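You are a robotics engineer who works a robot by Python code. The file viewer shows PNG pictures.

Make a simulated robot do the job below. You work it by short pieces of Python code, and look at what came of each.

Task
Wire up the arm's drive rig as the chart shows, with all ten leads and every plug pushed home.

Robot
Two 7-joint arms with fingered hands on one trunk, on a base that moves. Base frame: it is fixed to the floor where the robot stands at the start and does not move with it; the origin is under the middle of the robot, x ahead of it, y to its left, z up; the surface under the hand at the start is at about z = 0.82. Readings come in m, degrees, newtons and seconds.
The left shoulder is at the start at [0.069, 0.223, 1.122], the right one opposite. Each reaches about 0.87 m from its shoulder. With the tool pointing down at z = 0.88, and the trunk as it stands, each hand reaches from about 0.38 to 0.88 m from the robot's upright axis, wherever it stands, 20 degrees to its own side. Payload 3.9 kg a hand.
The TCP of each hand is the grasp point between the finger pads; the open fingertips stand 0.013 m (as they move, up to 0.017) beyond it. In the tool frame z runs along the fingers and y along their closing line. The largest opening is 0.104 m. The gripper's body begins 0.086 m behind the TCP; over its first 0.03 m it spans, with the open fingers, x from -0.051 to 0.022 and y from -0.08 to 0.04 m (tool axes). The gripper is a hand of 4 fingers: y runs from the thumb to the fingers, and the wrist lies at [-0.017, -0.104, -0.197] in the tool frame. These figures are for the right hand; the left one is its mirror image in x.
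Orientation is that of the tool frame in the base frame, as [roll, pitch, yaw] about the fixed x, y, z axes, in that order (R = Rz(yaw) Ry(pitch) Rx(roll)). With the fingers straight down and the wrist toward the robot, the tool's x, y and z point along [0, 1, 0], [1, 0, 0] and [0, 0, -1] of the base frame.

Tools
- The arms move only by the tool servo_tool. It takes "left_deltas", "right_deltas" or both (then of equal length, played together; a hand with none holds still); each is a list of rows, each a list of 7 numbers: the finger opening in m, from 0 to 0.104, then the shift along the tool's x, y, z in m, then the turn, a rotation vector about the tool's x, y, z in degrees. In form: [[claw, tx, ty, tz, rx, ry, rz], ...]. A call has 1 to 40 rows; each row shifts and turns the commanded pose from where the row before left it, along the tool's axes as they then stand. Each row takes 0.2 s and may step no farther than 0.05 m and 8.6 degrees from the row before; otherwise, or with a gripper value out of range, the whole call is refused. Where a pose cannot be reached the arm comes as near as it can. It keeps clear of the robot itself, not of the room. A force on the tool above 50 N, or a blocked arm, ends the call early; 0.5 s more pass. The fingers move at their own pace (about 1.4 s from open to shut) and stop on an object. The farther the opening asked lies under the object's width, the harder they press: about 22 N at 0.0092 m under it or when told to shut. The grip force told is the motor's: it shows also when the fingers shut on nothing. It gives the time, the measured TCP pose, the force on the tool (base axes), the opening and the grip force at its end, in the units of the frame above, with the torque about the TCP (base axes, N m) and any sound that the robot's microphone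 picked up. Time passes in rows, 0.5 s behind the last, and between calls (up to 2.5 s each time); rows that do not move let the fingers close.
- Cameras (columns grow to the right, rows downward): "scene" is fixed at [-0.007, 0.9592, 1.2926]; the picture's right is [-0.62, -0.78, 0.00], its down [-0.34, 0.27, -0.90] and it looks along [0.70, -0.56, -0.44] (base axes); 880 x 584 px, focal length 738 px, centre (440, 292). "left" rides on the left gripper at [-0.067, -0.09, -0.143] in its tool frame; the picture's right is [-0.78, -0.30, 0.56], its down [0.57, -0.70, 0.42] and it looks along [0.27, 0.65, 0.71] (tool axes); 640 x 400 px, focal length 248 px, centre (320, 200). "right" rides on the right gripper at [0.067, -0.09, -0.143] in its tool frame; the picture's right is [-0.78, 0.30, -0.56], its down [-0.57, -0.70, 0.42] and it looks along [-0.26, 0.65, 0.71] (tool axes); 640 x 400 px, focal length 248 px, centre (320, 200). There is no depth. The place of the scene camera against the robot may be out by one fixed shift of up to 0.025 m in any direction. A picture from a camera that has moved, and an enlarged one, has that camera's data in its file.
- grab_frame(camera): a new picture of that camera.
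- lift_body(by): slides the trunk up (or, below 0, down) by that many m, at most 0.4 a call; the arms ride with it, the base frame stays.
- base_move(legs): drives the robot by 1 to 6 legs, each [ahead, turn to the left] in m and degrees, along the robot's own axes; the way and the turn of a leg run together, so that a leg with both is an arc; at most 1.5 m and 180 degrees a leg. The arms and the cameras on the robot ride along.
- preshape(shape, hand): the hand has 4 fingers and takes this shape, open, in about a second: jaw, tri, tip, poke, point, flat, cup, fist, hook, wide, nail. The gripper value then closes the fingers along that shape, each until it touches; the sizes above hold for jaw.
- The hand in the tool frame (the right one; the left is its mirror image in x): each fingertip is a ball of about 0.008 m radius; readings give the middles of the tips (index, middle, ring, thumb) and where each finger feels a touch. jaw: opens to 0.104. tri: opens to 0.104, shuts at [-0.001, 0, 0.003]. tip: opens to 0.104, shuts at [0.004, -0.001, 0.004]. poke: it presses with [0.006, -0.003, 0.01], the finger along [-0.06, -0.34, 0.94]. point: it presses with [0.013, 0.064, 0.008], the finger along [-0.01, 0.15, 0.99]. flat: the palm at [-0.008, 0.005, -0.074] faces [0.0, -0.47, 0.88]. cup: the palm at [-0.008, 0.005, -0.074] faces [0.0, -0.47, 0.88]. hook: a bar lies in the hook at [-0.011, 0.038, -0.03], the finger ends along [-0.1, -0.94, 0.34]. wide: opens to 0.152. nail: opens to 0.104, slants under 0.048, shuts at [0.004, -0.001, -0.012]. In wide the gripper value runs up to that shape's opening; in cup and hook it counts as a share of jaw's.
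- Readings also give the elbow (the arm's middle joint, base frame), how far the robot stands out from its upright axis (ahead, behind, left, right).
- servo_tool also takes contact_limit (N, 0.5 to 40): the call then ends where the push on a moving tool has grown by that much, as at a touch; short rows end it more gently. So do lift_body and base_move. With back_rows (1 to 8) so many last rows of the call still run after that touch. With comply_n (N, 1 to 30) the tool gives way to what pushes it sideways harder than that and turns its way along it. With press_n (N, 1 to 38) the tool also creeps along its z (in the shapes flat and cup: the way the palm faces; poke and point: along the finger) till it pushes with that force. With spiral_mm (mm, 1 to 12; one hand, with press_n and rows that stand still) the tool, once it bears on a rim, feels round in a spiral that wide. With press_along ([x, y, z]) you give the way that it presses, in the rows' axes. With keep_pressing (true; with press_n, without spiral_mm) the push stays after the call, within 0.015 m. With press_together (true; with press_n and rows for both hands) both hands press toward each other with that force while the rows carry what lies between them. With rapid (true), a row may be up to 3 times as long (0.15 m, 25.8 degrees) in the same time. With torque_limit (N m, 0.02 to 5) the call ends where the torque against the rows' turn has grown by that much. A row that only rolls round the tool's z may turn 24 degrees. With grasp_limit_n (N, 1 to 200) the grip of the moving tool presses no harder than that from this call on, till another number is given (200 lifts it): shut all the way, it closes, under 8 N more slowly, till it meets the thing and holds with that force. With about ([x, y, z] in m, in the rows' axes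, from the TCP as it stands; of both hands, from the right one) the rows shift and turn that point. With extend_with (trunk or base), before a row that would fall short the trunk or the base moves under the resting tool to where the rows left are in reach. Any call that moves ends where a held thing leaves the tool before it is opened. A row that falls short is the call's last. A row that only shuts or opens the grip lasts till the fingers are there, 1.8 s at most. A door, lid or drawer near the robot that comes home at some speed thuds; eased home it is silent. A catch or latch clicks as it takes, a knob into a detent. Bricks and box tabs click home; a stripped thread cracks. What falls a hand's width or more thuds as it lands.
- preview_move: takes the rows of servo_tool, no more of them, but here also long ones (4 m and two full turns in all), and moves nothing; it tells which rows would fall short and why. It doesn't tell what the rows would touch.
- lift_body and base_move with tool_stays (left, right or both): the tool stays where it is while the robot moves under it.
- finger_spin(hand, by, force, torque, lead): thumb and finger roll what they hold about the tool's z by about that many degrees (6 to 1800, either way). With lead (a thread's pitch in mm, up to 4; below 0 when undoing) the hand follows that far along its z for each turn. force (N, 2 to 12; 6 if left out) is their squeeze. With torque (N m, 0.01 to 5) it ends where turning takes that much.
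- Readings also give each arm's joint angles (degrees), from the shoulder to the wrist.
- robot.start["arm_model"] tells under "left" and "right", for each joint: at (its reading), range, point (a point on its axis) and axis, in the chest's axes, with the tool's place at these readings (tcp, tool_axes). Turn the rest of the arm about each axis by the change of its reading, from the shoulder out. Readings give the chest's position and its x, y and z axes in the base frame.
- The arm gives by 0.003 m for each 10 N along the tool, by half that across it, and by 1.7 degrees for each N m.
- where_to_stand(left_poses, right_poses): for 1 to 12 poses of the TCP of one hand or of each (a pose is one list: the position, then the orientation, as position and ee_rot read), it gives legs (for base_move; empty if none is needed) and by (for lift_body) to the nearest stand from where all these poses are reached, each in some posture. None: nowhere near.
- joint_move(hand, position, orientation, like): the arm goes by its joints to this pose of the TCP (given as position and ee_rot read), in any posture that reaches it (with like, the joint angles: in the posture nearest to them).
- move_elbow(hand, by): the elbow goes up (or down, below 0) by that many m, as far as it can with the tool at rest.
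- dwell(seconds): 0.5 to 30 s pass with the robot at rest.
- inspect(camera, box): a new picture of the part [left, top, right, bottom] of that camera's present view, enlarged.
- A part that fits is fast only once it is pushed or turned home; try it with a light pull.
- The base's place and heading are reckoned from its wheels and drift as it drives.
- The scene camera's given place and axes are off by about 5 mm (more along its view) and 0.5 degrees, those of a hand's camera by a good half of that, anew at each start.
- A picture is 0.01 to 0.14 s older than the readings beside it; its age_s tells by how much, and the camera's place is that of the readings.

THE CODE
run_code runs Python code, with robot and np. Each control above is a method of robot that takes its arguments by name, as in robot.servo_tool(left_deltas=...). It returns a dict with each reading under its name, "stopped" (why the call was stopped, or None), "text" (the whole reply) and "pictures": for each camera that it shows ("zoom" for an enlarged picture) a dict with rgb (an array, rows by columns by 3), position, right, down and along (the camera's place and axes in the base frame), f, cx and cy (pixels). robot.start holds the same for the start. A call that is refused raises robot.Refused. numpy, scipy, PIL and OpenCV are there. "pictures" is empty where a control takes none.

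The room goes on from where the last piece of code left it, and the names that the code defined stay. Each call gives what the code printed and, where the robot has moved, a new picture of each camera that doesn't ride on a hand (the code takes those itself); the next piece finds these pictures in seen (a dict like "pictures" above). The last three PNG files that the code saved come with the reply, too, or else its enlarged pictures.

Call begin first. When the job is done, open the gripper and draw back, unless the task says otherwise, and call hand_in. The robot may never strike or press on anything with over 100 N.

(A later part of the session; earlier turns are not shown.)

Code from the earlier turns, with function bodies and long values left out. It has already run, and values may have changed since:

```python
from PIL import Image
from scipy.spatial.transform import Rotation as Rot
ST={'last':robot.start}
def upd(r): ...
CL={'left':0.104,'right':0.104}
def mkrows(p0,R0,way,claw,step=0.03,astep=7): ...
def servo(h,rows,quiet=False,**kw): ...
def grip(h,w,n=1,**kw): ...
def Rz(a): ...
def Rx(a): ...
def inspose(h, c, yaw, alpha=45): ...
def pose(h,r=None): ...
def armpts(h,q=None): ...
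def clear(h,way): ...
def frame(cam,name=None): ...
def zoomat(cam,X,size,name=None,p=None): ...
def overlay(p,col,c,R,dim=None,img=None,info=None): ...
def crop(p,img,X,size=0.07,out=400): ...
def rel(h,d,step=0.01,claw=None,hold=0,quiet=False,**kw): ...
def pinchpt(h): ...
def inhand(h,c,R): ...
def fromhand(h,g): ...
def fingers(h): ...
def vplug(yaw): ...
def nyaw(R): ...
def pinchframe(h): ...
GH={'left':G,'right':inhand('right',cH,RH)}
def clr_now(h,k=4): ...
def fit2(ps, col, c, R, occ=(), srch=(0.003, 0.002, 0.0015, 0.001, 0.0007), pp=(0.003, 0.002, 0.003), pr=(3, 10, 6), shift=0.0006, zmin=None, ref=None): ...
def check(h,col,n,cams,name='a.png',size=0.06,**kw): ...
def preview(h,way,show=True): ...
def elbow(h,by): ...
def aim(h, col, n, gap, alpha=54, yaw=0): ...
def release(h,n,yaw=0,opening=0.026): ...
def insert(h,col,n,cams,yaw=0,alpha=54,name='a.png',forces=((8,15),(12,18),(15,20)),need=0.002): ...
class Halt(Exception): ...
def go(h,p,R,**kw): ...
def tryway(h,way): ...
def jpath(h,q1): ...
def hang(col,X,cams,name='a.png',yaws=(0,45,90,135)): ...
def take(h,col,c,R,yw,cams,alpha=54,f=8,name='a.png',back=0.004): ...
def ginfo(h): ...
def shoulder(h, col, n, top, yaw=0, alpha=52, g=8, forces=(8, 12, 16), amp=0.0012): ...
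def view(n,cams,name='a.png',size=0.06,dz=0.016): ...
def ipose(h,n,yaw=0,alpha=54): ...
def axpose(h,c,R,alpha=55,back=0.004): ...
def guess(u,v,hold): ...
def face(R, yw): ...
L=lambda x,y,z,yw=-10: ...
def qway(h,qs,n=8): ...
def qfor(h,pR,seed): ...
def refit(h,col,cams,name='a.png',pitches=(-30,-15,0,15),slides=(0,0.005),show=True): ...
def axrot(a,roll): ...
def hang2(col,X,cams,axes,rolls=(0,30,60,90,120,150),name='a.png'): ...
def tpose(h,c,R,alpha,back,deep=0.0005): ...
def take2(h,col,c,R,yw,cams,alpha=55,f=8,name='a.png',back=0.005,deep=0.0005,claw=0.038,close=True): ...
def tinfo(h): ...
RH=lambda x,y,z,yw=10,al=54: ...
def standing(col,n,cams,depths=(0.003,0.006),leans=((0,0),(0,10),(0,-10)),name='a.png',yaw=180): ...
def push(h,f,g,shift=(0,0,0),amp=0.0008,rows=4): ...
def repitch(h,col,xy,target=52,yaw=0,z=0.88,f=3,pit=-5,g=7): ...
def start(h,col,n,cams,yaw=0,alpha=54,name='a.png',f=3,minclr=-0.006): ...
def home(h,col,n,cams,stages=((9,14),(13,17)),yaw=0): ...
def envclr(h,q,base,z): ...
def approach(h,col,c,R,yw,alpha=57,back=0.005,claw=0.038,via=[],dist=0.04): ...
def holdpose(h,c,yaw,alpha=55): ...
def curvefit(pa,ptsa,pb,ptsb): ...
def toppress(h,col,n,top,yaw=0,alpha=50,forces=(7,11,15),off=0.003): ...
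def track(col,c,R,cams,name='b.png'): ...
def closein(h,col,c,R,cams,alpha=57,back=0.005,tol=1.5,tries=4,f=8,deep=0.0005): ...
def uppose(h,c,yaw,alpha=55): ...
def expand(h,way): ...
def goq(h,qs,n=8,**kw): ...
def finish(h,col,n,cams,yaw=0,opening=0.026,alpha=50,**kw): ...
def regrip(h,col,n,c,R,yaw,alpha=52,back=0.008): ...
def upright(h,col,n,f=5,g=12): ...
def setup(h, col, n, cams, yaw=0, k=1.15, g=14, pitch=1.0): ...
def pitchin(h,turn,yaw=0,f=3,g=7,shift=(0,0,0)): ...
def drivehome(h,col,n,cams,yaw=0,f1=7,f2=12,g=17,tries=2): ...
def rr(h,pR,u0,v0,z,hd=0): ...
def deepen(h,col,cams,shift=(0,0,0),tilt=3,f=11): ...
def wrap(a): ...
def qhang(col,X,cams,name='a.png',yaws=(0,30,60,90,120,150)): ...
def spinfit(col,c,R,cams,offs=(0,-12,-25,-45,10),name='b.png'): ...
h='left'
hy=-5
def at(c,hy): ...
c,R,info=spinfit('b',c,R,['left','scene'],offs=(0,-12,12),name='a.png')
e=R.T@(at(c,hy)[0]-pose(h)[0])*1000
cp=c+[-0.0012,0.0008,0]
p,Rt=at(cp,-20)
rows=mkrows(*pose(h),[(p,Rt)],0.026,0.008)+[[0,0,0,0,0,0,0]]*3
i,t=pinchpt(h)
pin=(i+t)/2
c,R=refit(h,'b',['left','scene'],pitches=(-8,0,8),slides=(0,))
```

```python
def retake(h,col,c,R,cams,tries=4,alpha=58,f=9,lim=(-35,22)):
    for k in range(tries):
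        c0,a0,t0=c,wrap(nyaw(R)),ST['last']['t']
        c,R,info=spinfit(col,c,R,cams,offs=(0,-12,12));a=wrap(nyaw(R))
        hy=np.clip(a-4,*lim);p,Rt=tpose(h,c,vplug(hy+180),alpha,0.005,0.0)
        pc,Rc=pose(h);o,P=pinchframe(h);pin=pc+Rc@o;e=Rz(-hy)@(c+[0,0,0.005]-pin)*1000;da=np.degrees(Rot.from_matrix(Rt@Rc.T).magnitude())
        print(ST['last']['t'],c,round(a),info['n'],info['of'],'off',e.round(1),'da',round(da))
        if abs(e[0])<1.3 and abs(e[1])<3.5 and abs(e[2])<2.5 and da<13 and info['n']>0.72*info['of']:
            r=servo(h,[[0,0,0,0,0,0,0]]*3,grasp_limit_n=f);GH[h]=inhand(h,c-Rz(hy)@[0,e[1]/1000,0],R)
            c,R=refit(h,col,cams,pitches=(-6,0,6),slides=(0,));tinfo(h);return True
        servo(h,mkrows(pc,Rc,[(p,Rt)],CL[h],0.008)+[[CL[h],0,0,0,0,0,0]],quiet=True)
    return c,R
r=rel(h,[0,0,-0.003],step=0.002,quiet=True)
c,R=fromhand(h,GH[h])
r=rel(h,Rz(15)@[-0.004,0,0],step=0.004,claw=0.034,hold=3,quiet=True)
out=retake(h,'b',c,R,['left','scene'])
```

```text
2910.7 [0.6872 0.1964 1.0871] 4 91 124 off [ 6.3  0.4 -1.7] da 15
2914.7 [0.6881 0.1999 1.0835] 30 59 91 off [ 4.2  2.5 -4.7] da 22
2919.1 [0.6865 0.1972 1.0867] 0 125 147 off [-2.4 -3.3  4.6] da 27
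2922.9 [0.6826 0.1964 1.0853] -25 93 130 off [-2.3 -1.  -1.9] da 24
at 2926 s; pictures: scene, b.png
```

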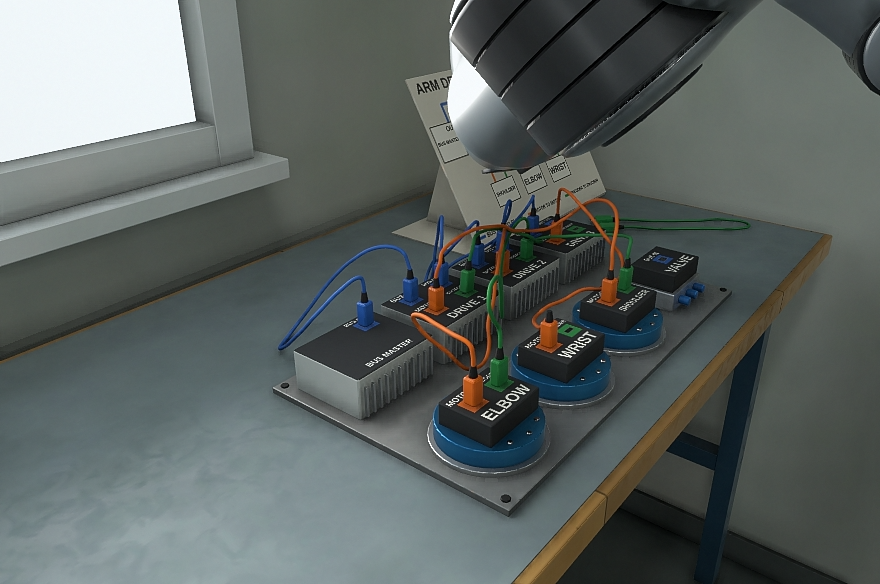

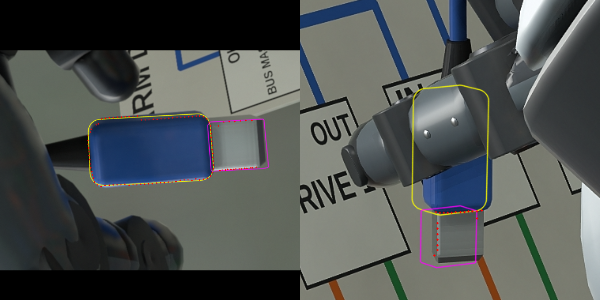

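```python
import time
r=go(h,*L(.655,.198,1.092,-5),step=0.012,claw=0.05)
clr_now('left',2);print(armpts('left')[3],armpts('right')[3])
def qfit(col,c,a,cams):
    ps=[zoomat(k,c,147 if k=='scene' else 120) for k in cams];occ=fingers('left')+fingers('right')
    c1,R1,info=fit2(ps,col,c,vplug(a+180),occ,(0.003,0.002,0.001,0.0007),(0.004,0.004,0.001),(12,3,3),0.0005,0)
    return c1,R1,info
c,R=qhang('b',[0.684,0.198,1.0865],['left','scene'])
log=[]
for k in range(16):
    t0=time.time();orb=np.degrees(np.arctan2(c[1]-0.2003,c[0]-0.686))
    c,R,info=qfit('b',c,orb+95,['left','scene']);print(ST['last']['t'],c,round(np.degrees(np.arctan2(c[1]-0.2003,c[0]-0.686))),round(wrap(nyaw(R))),info['n'],info['of'],round(time.time()-t0,2))
    upd(robot.dwell(seconds=0.5))
Image.fromarray(np.hstack([crop(p,overlay(p,'b',c,R,info=info),c,0.075,300) for p in info['ps']])).save('b.png')
```

```text
left err 1.6 0.3 q [ 36  31 -74  94 -33 -28  31] F [-0.2  0.2 -0.1] w 0.0495 clr 0.087 wrist other fore now 0.179 cam
[(np.float64(0.179), 'cam', 'plugs'), (np.float64(0.179), 'fore', 'plugs')]
[0.3569 0.6298 1.2515] [0.3047 0.1208 1.1997]
2931.0 [0.6896 0.1923 1.0842] -66 65 66 86 6.17
2933.8 [0.6871 0.1972 1.0846] -71 25 70 92 4.7
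2934.3 [0.6869 0.1977 1.0851] -72 19 66 92 4.19
2934.8 [0.6867 0.1979 1.0852] -74 28 68 92 4.88
2935.3 [0.6851 0.1988 1.0847] -123 36 74 89 4.37
2935.8 [0.6838 0.1991 1.0853] -150 -28 62 95 4.55
2936.3 [0.6802 0.2012 1.0859] 171 -27 100 121 4.29
2936.8 [0.6777 0.2032 1.0865] 161 83 119 133 4.17
2937.3 [0.677  0.2039 1.0867] 158 82 118 133 4.05
2937.8 [0.6769 0.2042 1.0867] 157 80 120 134 3.93
2938.3 [0.6771 0.2044 1.0867] 155 78 118 134 4.04
2938.8 [0.6772 0.2047 1.0867] 154 76 119 133 3.84
2939.4 [0.6776 0.2044 1.0866] 154 71 117 136 3.83
2939.9 [0.6779 0.2045 1.0865] 153 68 122 138 4.1
2940.4 [0.6781 0.2047 1.0865] 151 67 131 137 3.92
2940.9 [0.6781 0.205  1.0865] 149 66 122 137 3.73
at 2941 s; pictures: scene, a.png, b.png
```

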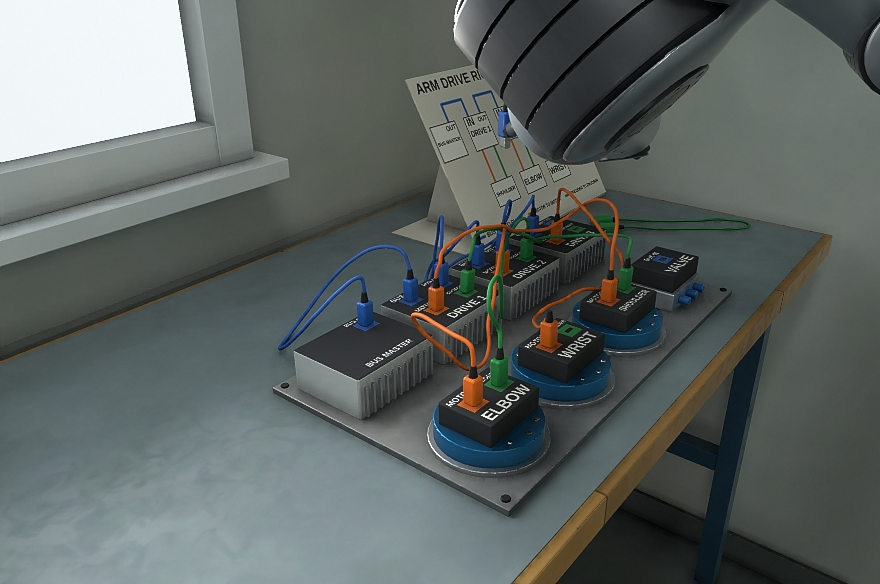

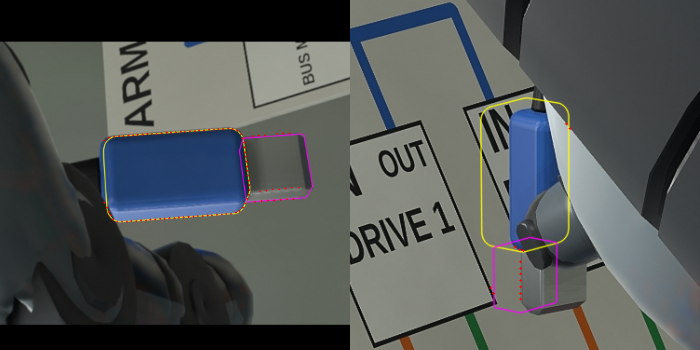

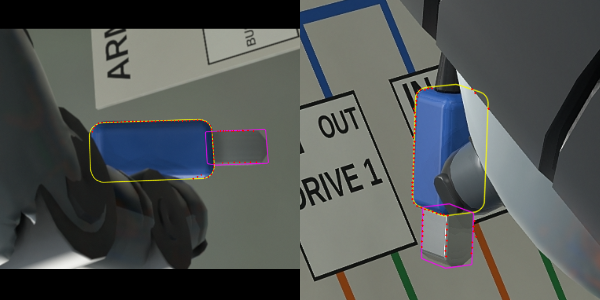

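```python
def stalk(h,col,c,R,cams,hy=0,start=22,close=6,rate=-3.8,f=9,alpha=58,n=40):
    a=wrap(nyaw(R));inn=False;tl=ST['last']['t'];vel=np.zeros(3);cl=c
    for k in range(n):
        t=ST['last']['t'];c,R,info=qfit(col,c+vel*(t-tl),a+rate*(t-tl),cams);a=wrap(nyaw(R))
        if t-tl>0.3 and info['n']>0.75*info['of']: vel=0.5*vel+0.5*np.clip((c-cl)/(t-tl),-0.001,0.001)*[1,1,0]
        tl=t;cl=c
        pc,Rc=pose(h);o,P=pinchframe(h);e=Rz(-hy)@(c+vel*0.6+[0,0,0.005]-(pc+Rc@o))*1000
        print(t,c,round(a),info['n'],info['of'],e.round(1))
        ok=info['n']>0.75*info['of']
        if inn and ok and -18<a-hy<close and abs(e[0])<1.1 and abs(e[1])<3 and abs(e[2])<2.5:
            r=servo(h,[[0,0,0,0,0,0,0]]*3,grasp_limit_n=f);GH[h]=inhand(h,c-Rz(hy)@[0,e[1]/1000,0],vplug(hy+180))
            refit(h,col,cams,pitches=(-6,0,6),slides=(0,));tinfo(h);return True
        if a-hy<-18 and inn: break
        inn=inn or (0<a-hy<start and ok)
        p,Rt=tpose(h,c+vel*1.5,vplug(hy+180),alpha,0.005,0.0 if inn else -0.014)
        servo(h,mkrows(pc,Rc,[(p,Rt)],0.034 if inn else 0.042,0.008)+[[0.034 if inn else 0.042,0,0,0,0,0,0]]*(1 if a-hy<start+15 else 6),quiet=True)
    Image.fromarray(np.hstack([crop(p,overlay(p,col,c,R,info=info),c,0.075,300) for p in info['ps']])).save('b.png')
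    return c,R
r=elbow('left',-0.08)
out=stalk(h,'b',c,R,['left','scene'],hy=0,n=22)
```

```text
elbow [0.2553 0.5664 1.176 ] [ 13  14 -51  97 -10 -26 -24] None
2942.8 [0.6768 0.2088 1.0863] 78 71 103 [22.5 12.2 -1.1]
2945.7 [0.6821 0.2057 1.0872] 74 55 75 [18.8 -4.1  2.6]
2947.5 [0.6879 0.1974 1.0871] 48 96 129 [19.7 -7.1 -1. ]
2950.3 [0.6833 0.2002 1.0862] 49 97 123 [ 9.4  2.3 -1.3]
2951.8 [0.679  0.2072 1.0866] 46 86 108 [11.1  6.5 -0.8]
2954.5 [0.6752 0.2135 1.088 ] 55 65 81 [10.6  5.9  1.7]
2956.4 [0.6796 0.2092 1.0866] 30 49 62 [19.6 -5.8 -0.2]
2958.6 [0.6797 0.2103 1.0871] 30 20 32 [13.3  2.1 -0.4]
2959.4 [0.6811 0.2077 1.0868] 25 18 28 [16.4 -2.5  0.8]
2960.2 [0.6845 0.202  1.0869] 33 25 35 [16.2 -7.6 -0.3]
2962.4 [0.6862 0.2014 1.0842] 23 67 78 [16.3  0.1 -1.6]
2964.2 [0.6869 0.2065 1.0857] 0 65 79 [15.1  4.5  2.2]
2964.7 [0.6867 0.2095 1.0853] -3 135 150 [12.   2.8 -1.8]
2965.6 [0.686  0.2106 1.0867] -4 135 151 [13.  -0.3  0. ]
2966.0 [0.6861 0.2096 1.0868] -5 134 153 [15.2 -1.9  1.5]
2966.8 [0.6858 0.2103 1.0866] -4 128 148 [14.1  3.3 -0.6]
2967.3 [0.6861 0.2085 1.0874] -6 123 158 [14.4 -3.1  1. ]
2967.9 [0.6863 0.21   1.0865] -4 135 158 [13.8  1.1 -0.7]
2968.4 [0.6862 0.2102 1.0861] -4 135 156 [14.1  0.5 -0.5]
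2968.9 [0.6865 0.2094 1.0858] -4 136 155 [14.4 -1.3 -0.4]
2969.7 [0.6863 0.2105 1.0861] -4 134 158 [13.6  1.3 -0.8]
2970.3 [0.6862 0.2106 1.0854] -4 127 149 [13.4 -0.4 -1.2]
at 2971 s; pictures: scene, b.png
```

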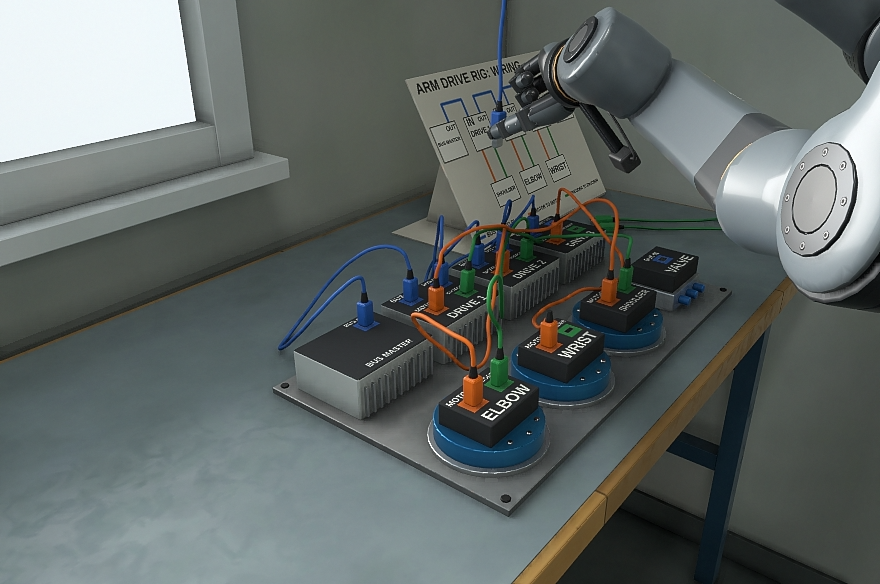

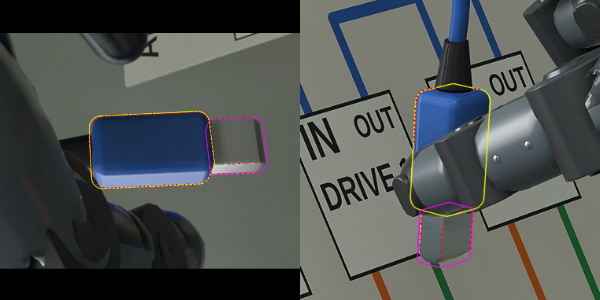

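```python
c,R=out
if R[:,2]@[1,0,0]>0: R=R@Rx(180)
CL[h]=0.034
out=closein(h,'b',c,R,['left','scene'],alpha=58,deep=0.0,f=9,tol=1.2)
print(out if out is True else 'not closed')
```

```text
plug [0.6868 0.2092 1.0859] [ 0.03  0.01 -1.  ] 177 139 / 156
off [-0.5  0.5 -3. ]
plug [0.6874 0.2092 1.0861] [ 0.01  0.02 -1.  ] 176 140 / 157
off [-0.2 -0.2 -1. ]
left p [0.6857 0.209  1.0959] F [-0.  0. -0.] w 0.0079 g 8.3 i--t stop  {}
tip [0.6871 0.2116 1.0867] axis [ 0.04   0.097 -0.994] nyaw 174.1 116 / 133 sd [0.7 0.4 0.1 0.8 1.1 1.1] shift [ 0.7 -0.2] align []
left alpha 58.1 side tilt -5.0 normal vs closing -2.2 pinch in plug [-4.5  2.2  0.2]
contacts in plug [array([-4.4,  8.1,  0. ]), array([-3.7, -9.1,  0.9])]
True
at 2976 s; pictures: scene, b.png, a.png
```

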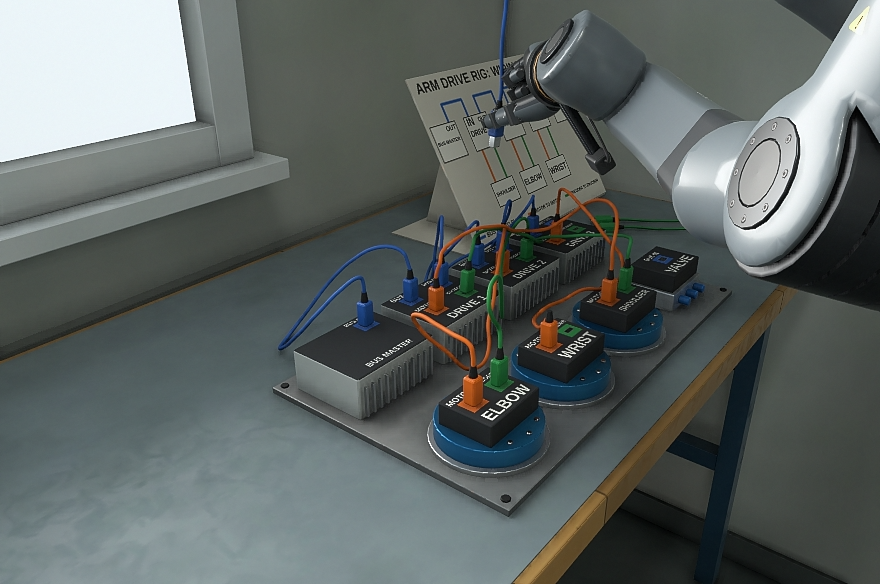

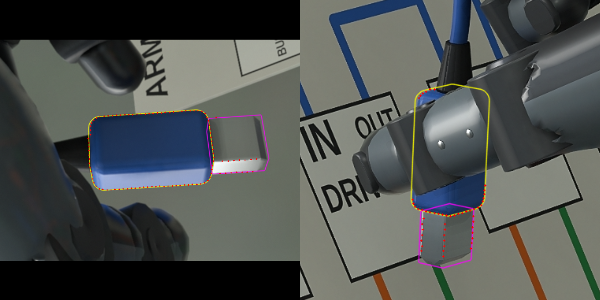

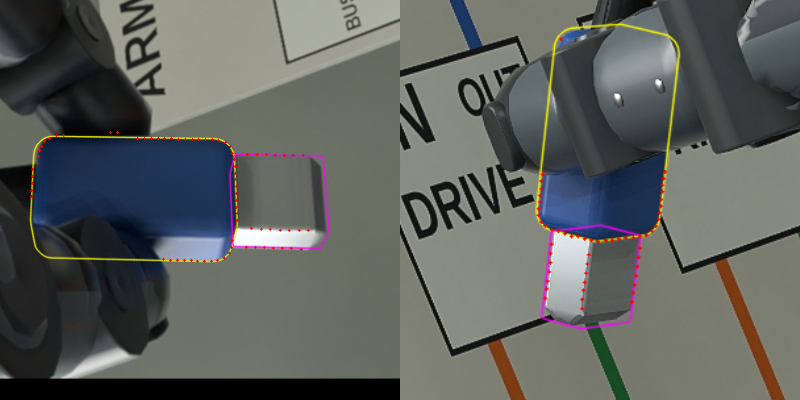

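```python
r=go('left',*L(.67,.25,1.17,-5),step=0.012)
tg=RH(.69,.02,1.42,5,56)
way=expand('right',[tg]);print(preview('right',way,show=False)['text'][:200],clear('right',way))
r=go('right',*tg,step=0.012)
check('right','b',None,['right'],'a.png',zmin=0);ginfo('right');tinfo('right')
```

```text
left err 1.4 0.5 q [ 20  27 -49 112   2 -36 -22] F [0.2 0.1 0. ] w 0.0079 clr 0.081 fore other fore now 0.253 cam
every row is in reach
right fingertips at the last pose, as now bent (base frame): [[0.663, 0.199, 1.419], [0.629, 0.167, 1.465], [0.636, 0.16, 1.483], [0.672, 0.172, 1.42]] ((np.float64(0.113), 'fore', 'other fore', 0, 12), (array([  8.884 ,  84.2387,   8.8312, 120.9802, 108.8332, -36.2472, -70.7656]), np.float64(3.770021749075357e-05)))
right err 0.8 0.3 q [  9  99   4 119 129 -27 -82] F [-0.2 -0.3 -0.5] w 0.0091 clr 0.113 fore other fore now 0.196 elbow
tip [0.6978 0.0188 1.4129] axis [-0.022 -0.07  -0.997] nyaw -174.6 64 / 74 sd [1.  0.5 0.2 1.3 2.5 1.4] shift [] align []
right alpha 57.4 side tilt -3.7 normal vs closing -0.4 pinch in plug [-7.7 -1.   7.8]
contacts in plug [array([-7.9, -8.6,  6.4]), array([-7.9,  7.3,  7.1])]
at 2984 s; pictures: scene, a.png
```

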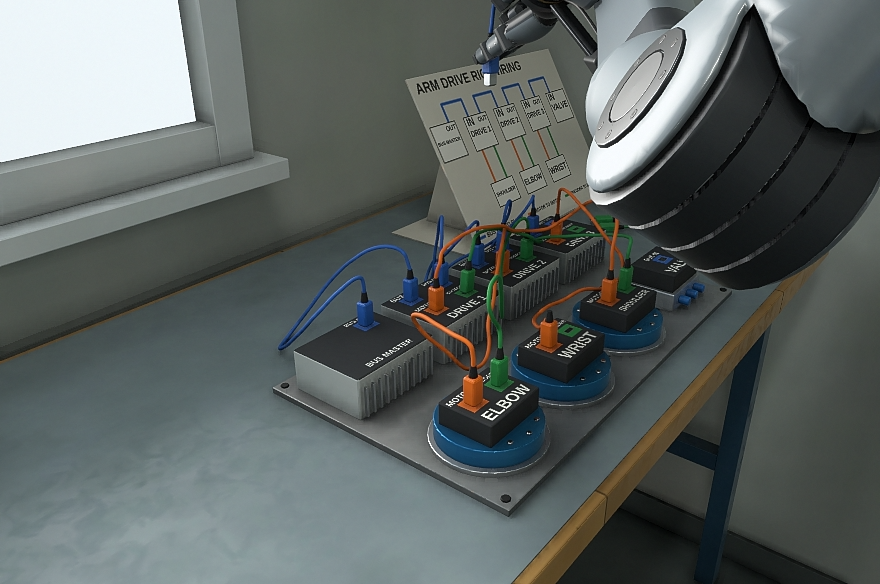

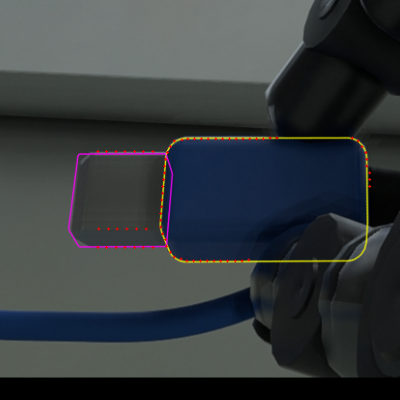

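```python
r=go('left',*L(.69,.31,1.42,-5),step=0.015)
r=go('right',*RH(.69,.05,1.28,10,56),step=0.012)
tg=holdpose('left',[.70,.27,1.575],-35)
way=expand('left',[tg]);print(preview('left',way,show=False)['text'][:200],clear('left',way))
r=go('left',*tg,step=0.012)
print(ST['last']['right_grip_width'],ST['last']['left_grip_width'],armpts('left')[3])
```

```text
left err 3.8 0.4 q [ 45  44 -31 127  40 -59 -22] F [-0.3  0.1 -0.6] w 0.007 clr 0.195 mcp other mcp now 0.324 elbow
right err 0.9 0.5 q [ 10  83 -12 120 121 -23 -96] F [ 0.1  0.2 -0.2] w 0.0091 clr 0.162 elbow wallR now 0.195 elbow
every row is in reach
left fingertips at the last pose, as now bent (base frame): [[0.614, 0.427, 1.587], [0.562, 0.463, 1.57], [0.561, 0.481, 1.562], [0.612, 0.427, 1.559]] ((np.float64(0.237), 'mcp', 'other rmcp', 0, 9), (array([ 25.3422, -22.    , -16.5523, 116.2613,  -5.1278, -19.1082,  11.2099]), np.float64(9.336467916657267e-05)))
left err 4.3 0.2 q [ 34  12 -26 108 -57 -21  94] F [-0.2 -0.4  0.2] w 0.0099 clr 0.237 mcp other rmcp now 0.287 elbow
0.0087 0.0099 [0.3604 0.5481 1.2297]
at 2999 s; pictures: scene
```

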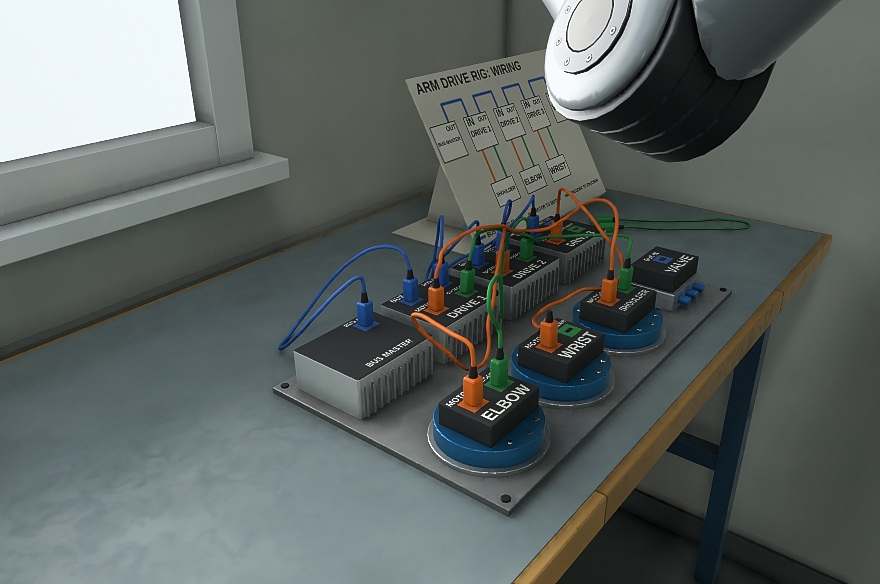

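```python
r=go('right',*RH(.70,.27,1.15,15,58),step=0.012)
c,R=refit('right','b',['right','scene'],pitches=(-10,0,10),slides=(0,));tinfo('right')
p=frame('left');Image.fromarray(p['rgb']).resize((960,600)).save('b.png')
```

```text
right err 3.1 0.6 q [ 22  43 -45 110  44 -18 -57] F [-0.1 -0.2 -0.1] w 0.01 clr 0.146 palm other fore now 0.211 cam
[24, 103, 104]
right alpha 57.8 side tilt -3.8 normal vs closing 0.0 pinch in plug [-6.7 -2.   4.8]
contacts in plug [array([-7.4, -9.2,  5. ]), array([-7. ,  7.1,  4.6])]
at 3004 s; pictures: scene, a.png, b.png
```

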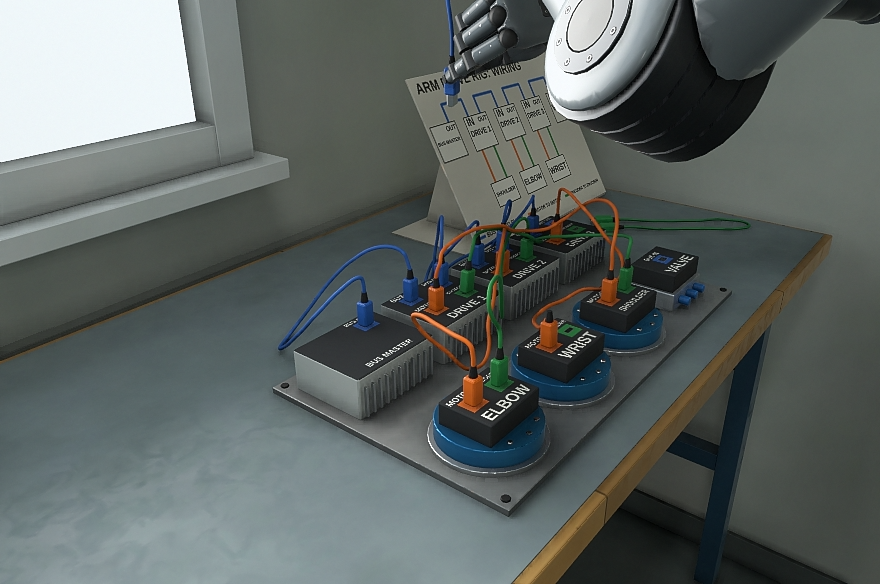

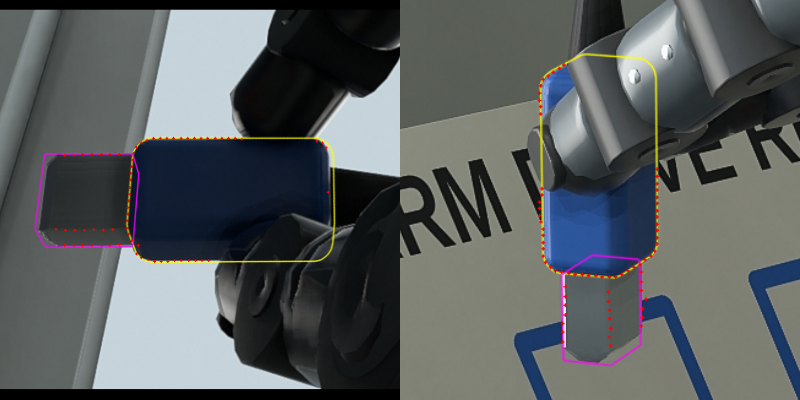

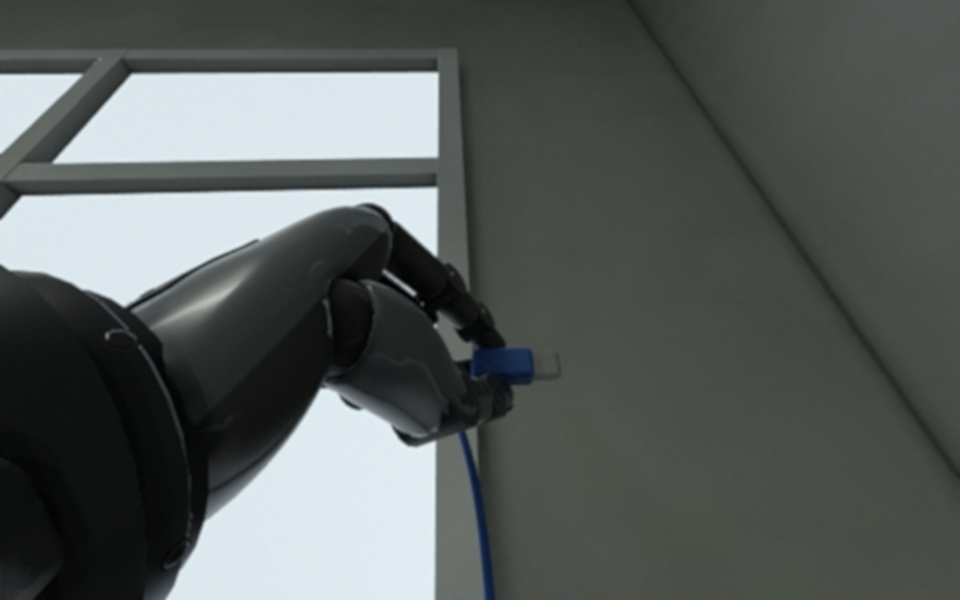

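```python
h='right'
cl,Rl=fromhand('left',GH['left']);hp=cl-Rl[:,0]*0.034;print(cl,hp)
r=go(h,*RH(hp[0]-0.004,hp[1],1.097,15,58),step=0.006,contact_limit=2)
c,R=fromhand(h,GH[h])
r=grip(h,0.036,2,quiet=True)
upd(robot.dwell(seconds=4))
c,R=qhang('b',c,['right','scene']);print(c,nyaw(R))
upd(robot.dwell(seconds=3))
c,R,info=track('b',c,R,['right','scene'],'b.png')
```

```text
[0.6987 0.263  1.5751] [0.7005 0.2968 1.578 ]
right err 1.5 0.3 q [ 20  36 -48 104  40 -15 -59] F [-0.1 -0.   0. ] w 0.0101 clr 0.159 cam plugs now 0.162 cam
Traceback (most recent call last):
  File "code361", line 7, in <module>
    c,R=qhang('b',c,['right','scene']);print(c,nyaw(R))
    ^^^
TypeError: cannot unpack non-iterable NoneType object
at 3014 s; pictures: scene, a.png
```

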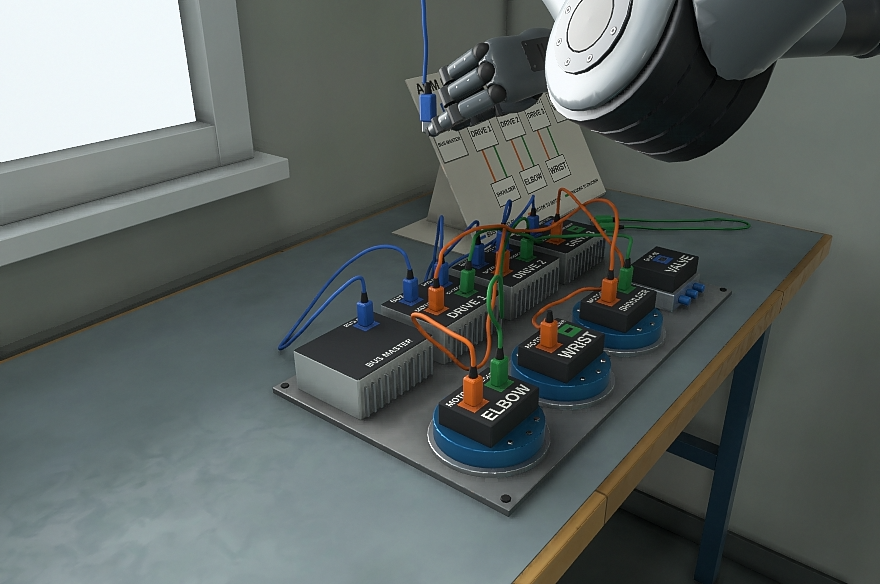

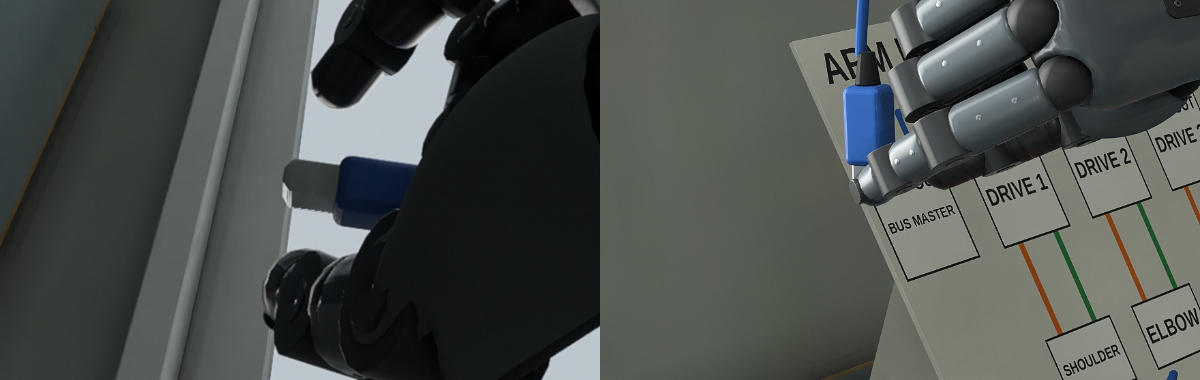

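```python
r=rel(h,[-0.035,-0.01,0.022],step=0.008,quiet=True)
for k in range(3):
    upd(robot.dwell(seconds=5))
    out=hang('b',[0.705,0.305,1.113],['right','scene'],yaws=(0,30,60,90,120,150),name=['c.png','b.png','a.png'][k]);print(ST['last']['t'])
```

```text
not found [None, array([358.0573, 261.5268])]
3022.9
not found [None, array([358.0542, 261.5137])]
3028.2
not found [None, array([358.05  , 261.5006])]
3033.2
at 3033 s; pictures: scene, c.png, b.png, a.png
```

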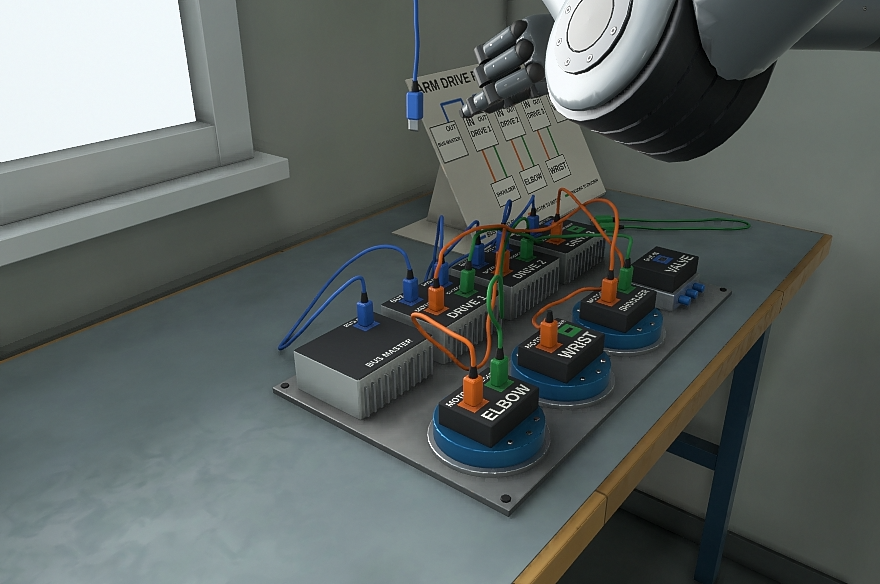

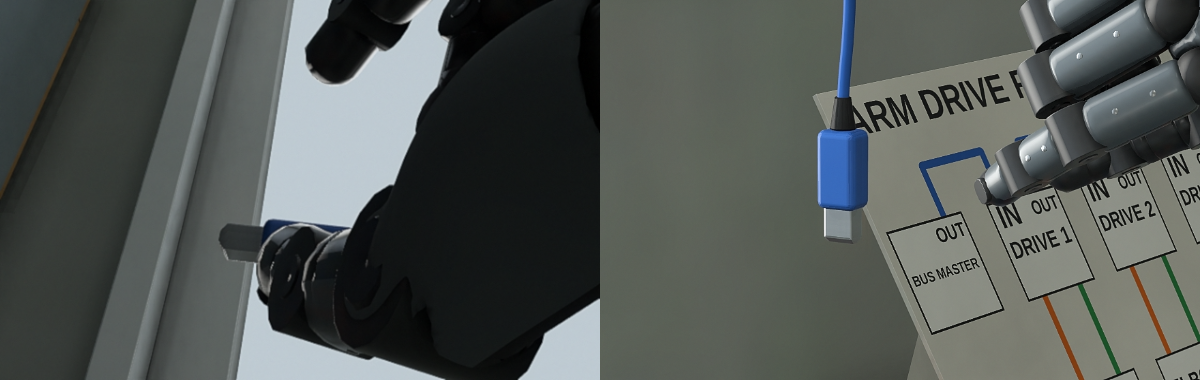

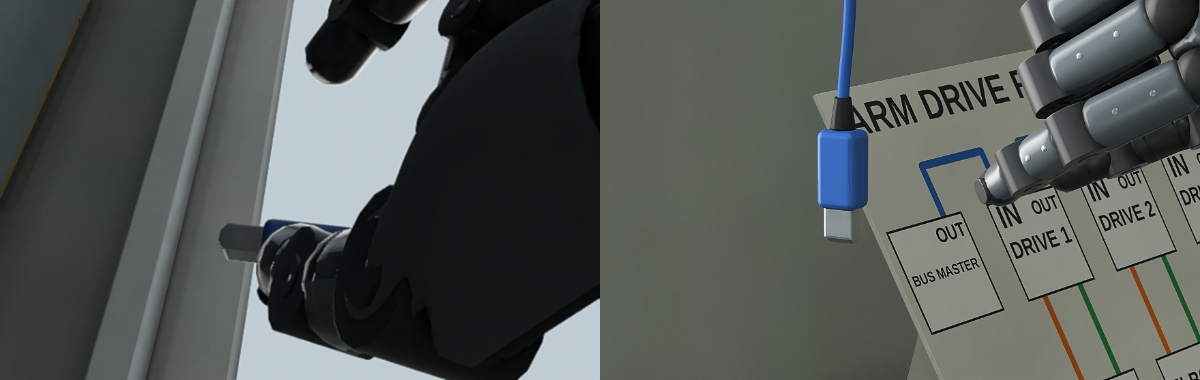

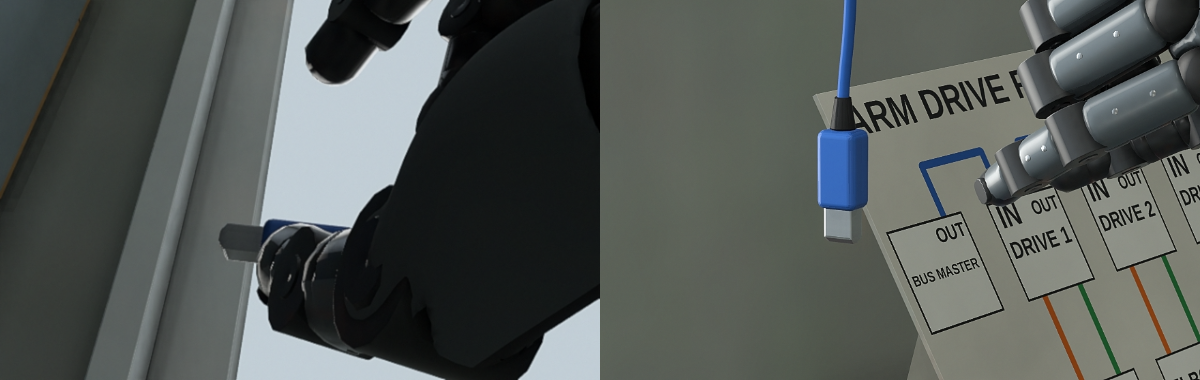

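```python
r=go(h,*RH(.635,.30,1.115,5,56),step=0.01,show=False)
for yw in (15,25):
    tg=holdpose('left',[.71,.30,1.575],yw);way=expand('left',[tg]);print(yw,preview('left',way,show=False)['text'][:150],clear('left',way))
```

```text
15 every row is in reach
left fingertips at the last pose, as now bent (base frame): [[0.617, 0.461, 1.583], [0.557, 0.444, 1.567], [0.542, 0.456, 1.559] ((np.float64(0.078), 'fore', 'other fore', 5, 6), (array([ 41.9898,  -5.2702, -29.3934,  91.5465, -93.3377, -63.2514,  85.1523]), np.float64(3.8419535683155595e-05)))
25 every row is in reach
left fingertips at the last pose, as now bent (base frame): [[0.617, 0.462, 1.583], [0.561, 0.434, 1.567], [0.544, 0.443, 1.559] ((np.float64(0.07), 'fore', 'other fore', 5, 6), (array([ 46.3037,  -8.4949, -28.4434,  83.6671, -99.275 , -71.7137,  83.8439]), np.float64(6.834713020874876e-05)))
at 3035 s; pictures: scene
```

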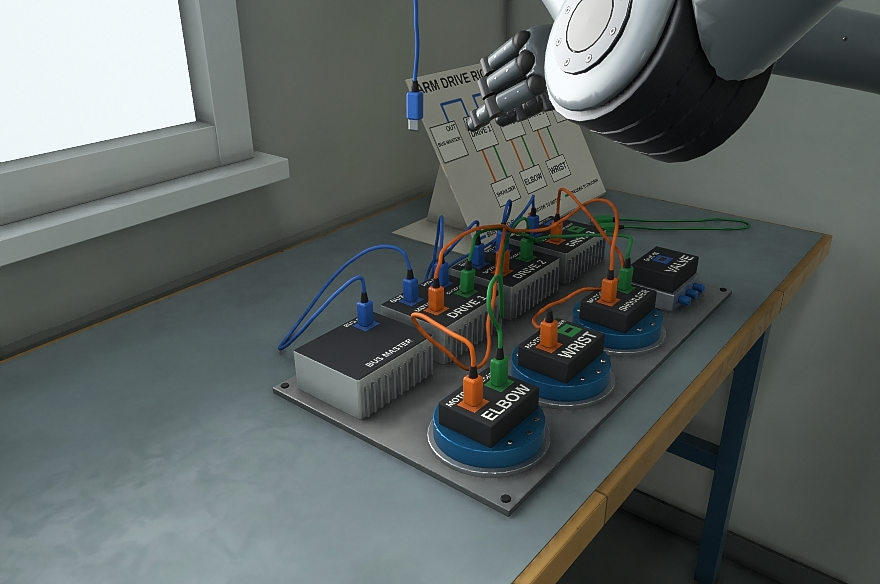

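```python
tg=holdpose('left',[.67,.28,1.575],-95);way=expand('left',[tg]);print(preview('left',way,show=False)['text'][:150],clear('left',way))
r=go('left',*tg,step=0.006)
r=go(h,*RH(.64,.27,1.115,30,56),step=0.01,show=False)
for k in range(2):
    upd(robot.dwell(seconds=[12,5][k]))
    out=hang('b',[0.705,0.305,1.113],['right','scene'],yaws=(0,30,60,90,120,150),name=['b.png','a.png'][k]);print(ST['last']['t'])
```

```text
left hand would fall short: row 11, 12, 13, 14, 15, 16, 17, 18, 19, 20, 21, 22, 23, 24, 25, 26, 27, 28 (row 11: the arm would meet the robot's body; s ((np.float64(0.055), 'fore', 'other fore', 6, 30), (array([  68.744 ,   57.4083,  -50.6338,   83.5004, -147.4749,  -45.9581,  -88.6082]), np.float64(0.0001596364616887064)))
NOT REACHED: left hand would fall short: row 11, 12, 13, 14, 15, 16, 17, 18, 19, 20, 21, 22, 23, 24, 25, 26, 27, 28 (row 11: the arm would meet the robot's body; short by 0.001 m and 9.0 degrees; another posture of the arm reaches the last pose; with extend_with the robot looks for a place from which the rows are in reach)
Traceback (most recent call last):
  File "code364", line 2, in <module>
    r=go('left',*tg,step=0.006)
  File "code121", line 5, in go
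    if r is None: raise Halt('move not done')
                  ^^^^^^^^^^^^^^^^^^^^^^^^^^^
Halt: move not done
at 3035 s; pictures: scene
```

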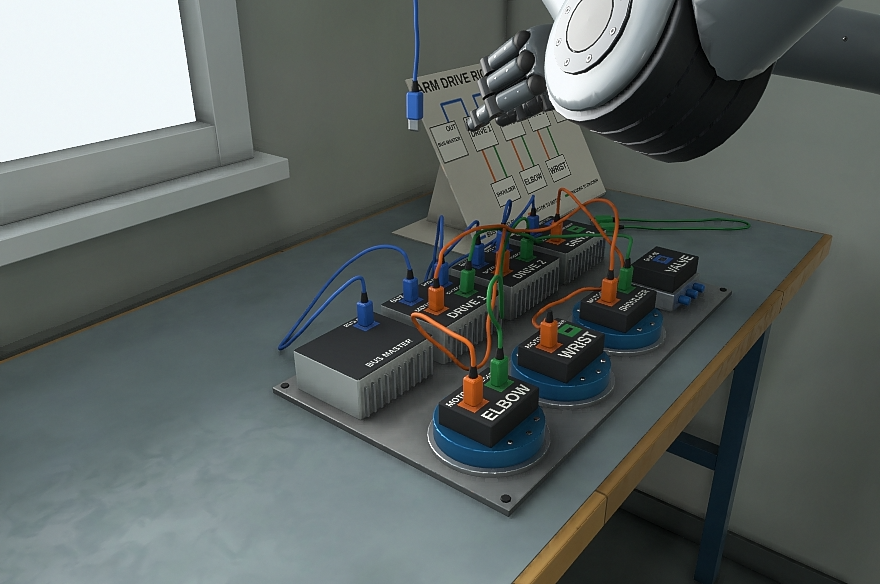

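```python
r=elbow('left',0.12)
for c_,yw in (([.67,.28,1.575],-95),([.68,.30,1.575],-85),([.70,.32,1.575],-75)):
    tg=holdpose('left',c_,yw);way=expand('left',[tg]);print(yw,preview('left',way,show=False)['text'][:150],clear('left',way))
```

```text
elbow [0.4093 0.6729 1.3526] [ 53  45 -48 110 -56 -45 129] None
-95 left hand would fall short: row 12, 13, 14, 15, 16, 17, 18, 19, 20, 21, 22, 23, 24, 25, 26, 27, 28, 29, 30 (row 12: the arm would meet the robot's bod ((np.float64(0.097), 'elbow', 'other fore', 15, 32), (array([  98.3468,   61.7862,  -96.3061,   79.6227, -112.542 ,  -63.5307, -103.8886]), np.float64(9.764942266395229e-05)))
-85 left hand would fall short: row 12, 13, 14, 15, 16, 17, 18, 19, 20, 21, 22, 23, 24, 25, 26, 27, 28, 29, 30, 31, 32 (row 12: the arm would meet the rob ((np.float64(0.102), 'elbow', 'other fore', 12, 28), (array([  66.7257,   63.4777,  -51.1745,   89.277 , -137.9499,  -39.5528, -100.3915]), np.float64(5.486059927838686e-06)))
-75 every row is in reach
left fingertips at the last pose, as now bent (base frame): [[0.6, 0.478, 1.585], [0.583, 0.539, 1.569], [0.595, 0.553, 1.56], [ ((np.float64(0.164), 'fore', 'other palm', 3, 6), (array([ 38.6182,   8.3061,   1.7253,  88.8786, -63.7554,  40.8943, 126.9084]), np.float64(3.644646316964408e-05)))
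at 3037 s; pictures: scene
```

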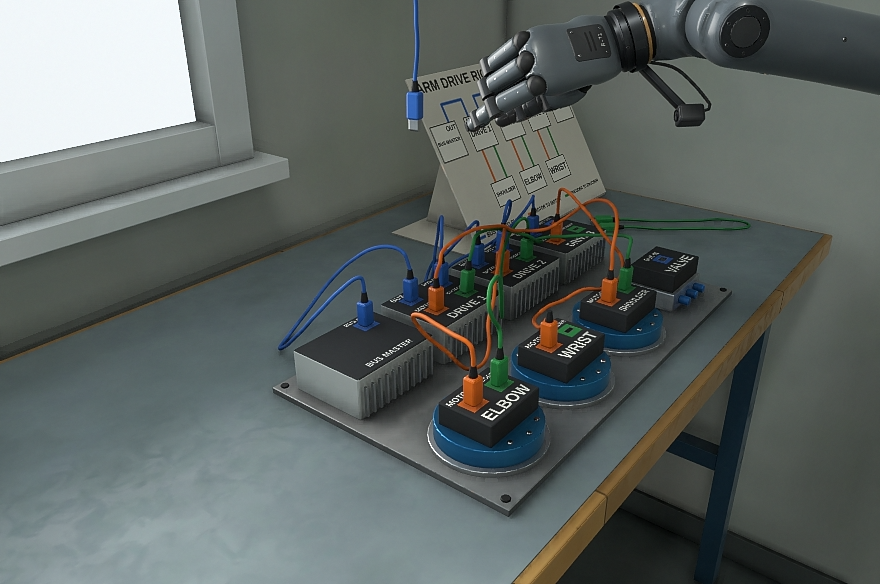

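```python
tg=holdpose('left',[.72,.29,1.575],22);way=expand('left',[tg]);print(preview('left',way,show=False)['text'][:150],clear('left',way))
r=go(h,*RH(.62,.26,1.10,15,56),step=0.01,show=False)
r=go('left',*tg,step=0.006,minclr=0.06);print(armpts('left')[3])
for k in range(2):
    upd(robot.dwell(seconds=[12,5][k]))
    cl,Rl=fromhand('left',GH['left']);hp=cl-Rl[:,0]*0.05;hp[2]=1.115;print(hp)
    out=hang('b',hp,['right','scene'],yaws=(0,30,60,90,120,150),name=['b.png','a.png'][k]);print(ST['last']['t'])
```

```text
every row is in reach
left fingertips at the last pose, as now bent (base frame): [[0.628, 0.455, 1.585], [0.57, 0.431, 1.569], [0.554, 0.441, 1.56],  ((np.float64(0.128), 'fore', 'other wrist', 6, 8), (array([ 67.0929,  16.5032, -55.9775,  84.8751, -62.6174, -96.8067,  90.1864]), np.float64(2.9893404978391825e-05)))
left err 1.8 0.4 q [ 66  16 -55  85 -63 -96  90] F [-0.3 -0.2 -0.3] w 0.0094 clr 0.15 fore other palm now 0.364 elbow
[0.4569 0.52   1.3556]
[0.6842 0.3188 1.115 ]
tri [0.7044 0.3374 1.1146] [0.0009 0.0009]
[(158, 178, 206, 130), (26, 113, 144, 74), (80, 122, 168, 56), (102, 150, 187, 98), (101, 151, 185, 102), (158, 177, 207, 126)]
hang [0.7065 0.3388 1.1157] [-0.05  0.01 -1.  ] nyaw 158
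3054.1
[0.6842 0.3188 1.115 ]
tri [0.7044 0.3375 1.1146] [0.001 0.001]
[(158, 182, 207, 138), (26, 116, 146, 79), (101, 159, 189, 115), (101, 158, 188, 113), (101, 160, 189, 117), (158, 183, 208, 138)]
hang [0.7064 0.3389 1.1157] [-0.04  0.01 -1.  ] nyaw 158
3059.1
at 3059 s; pictures: scene, b.png, a.png
```

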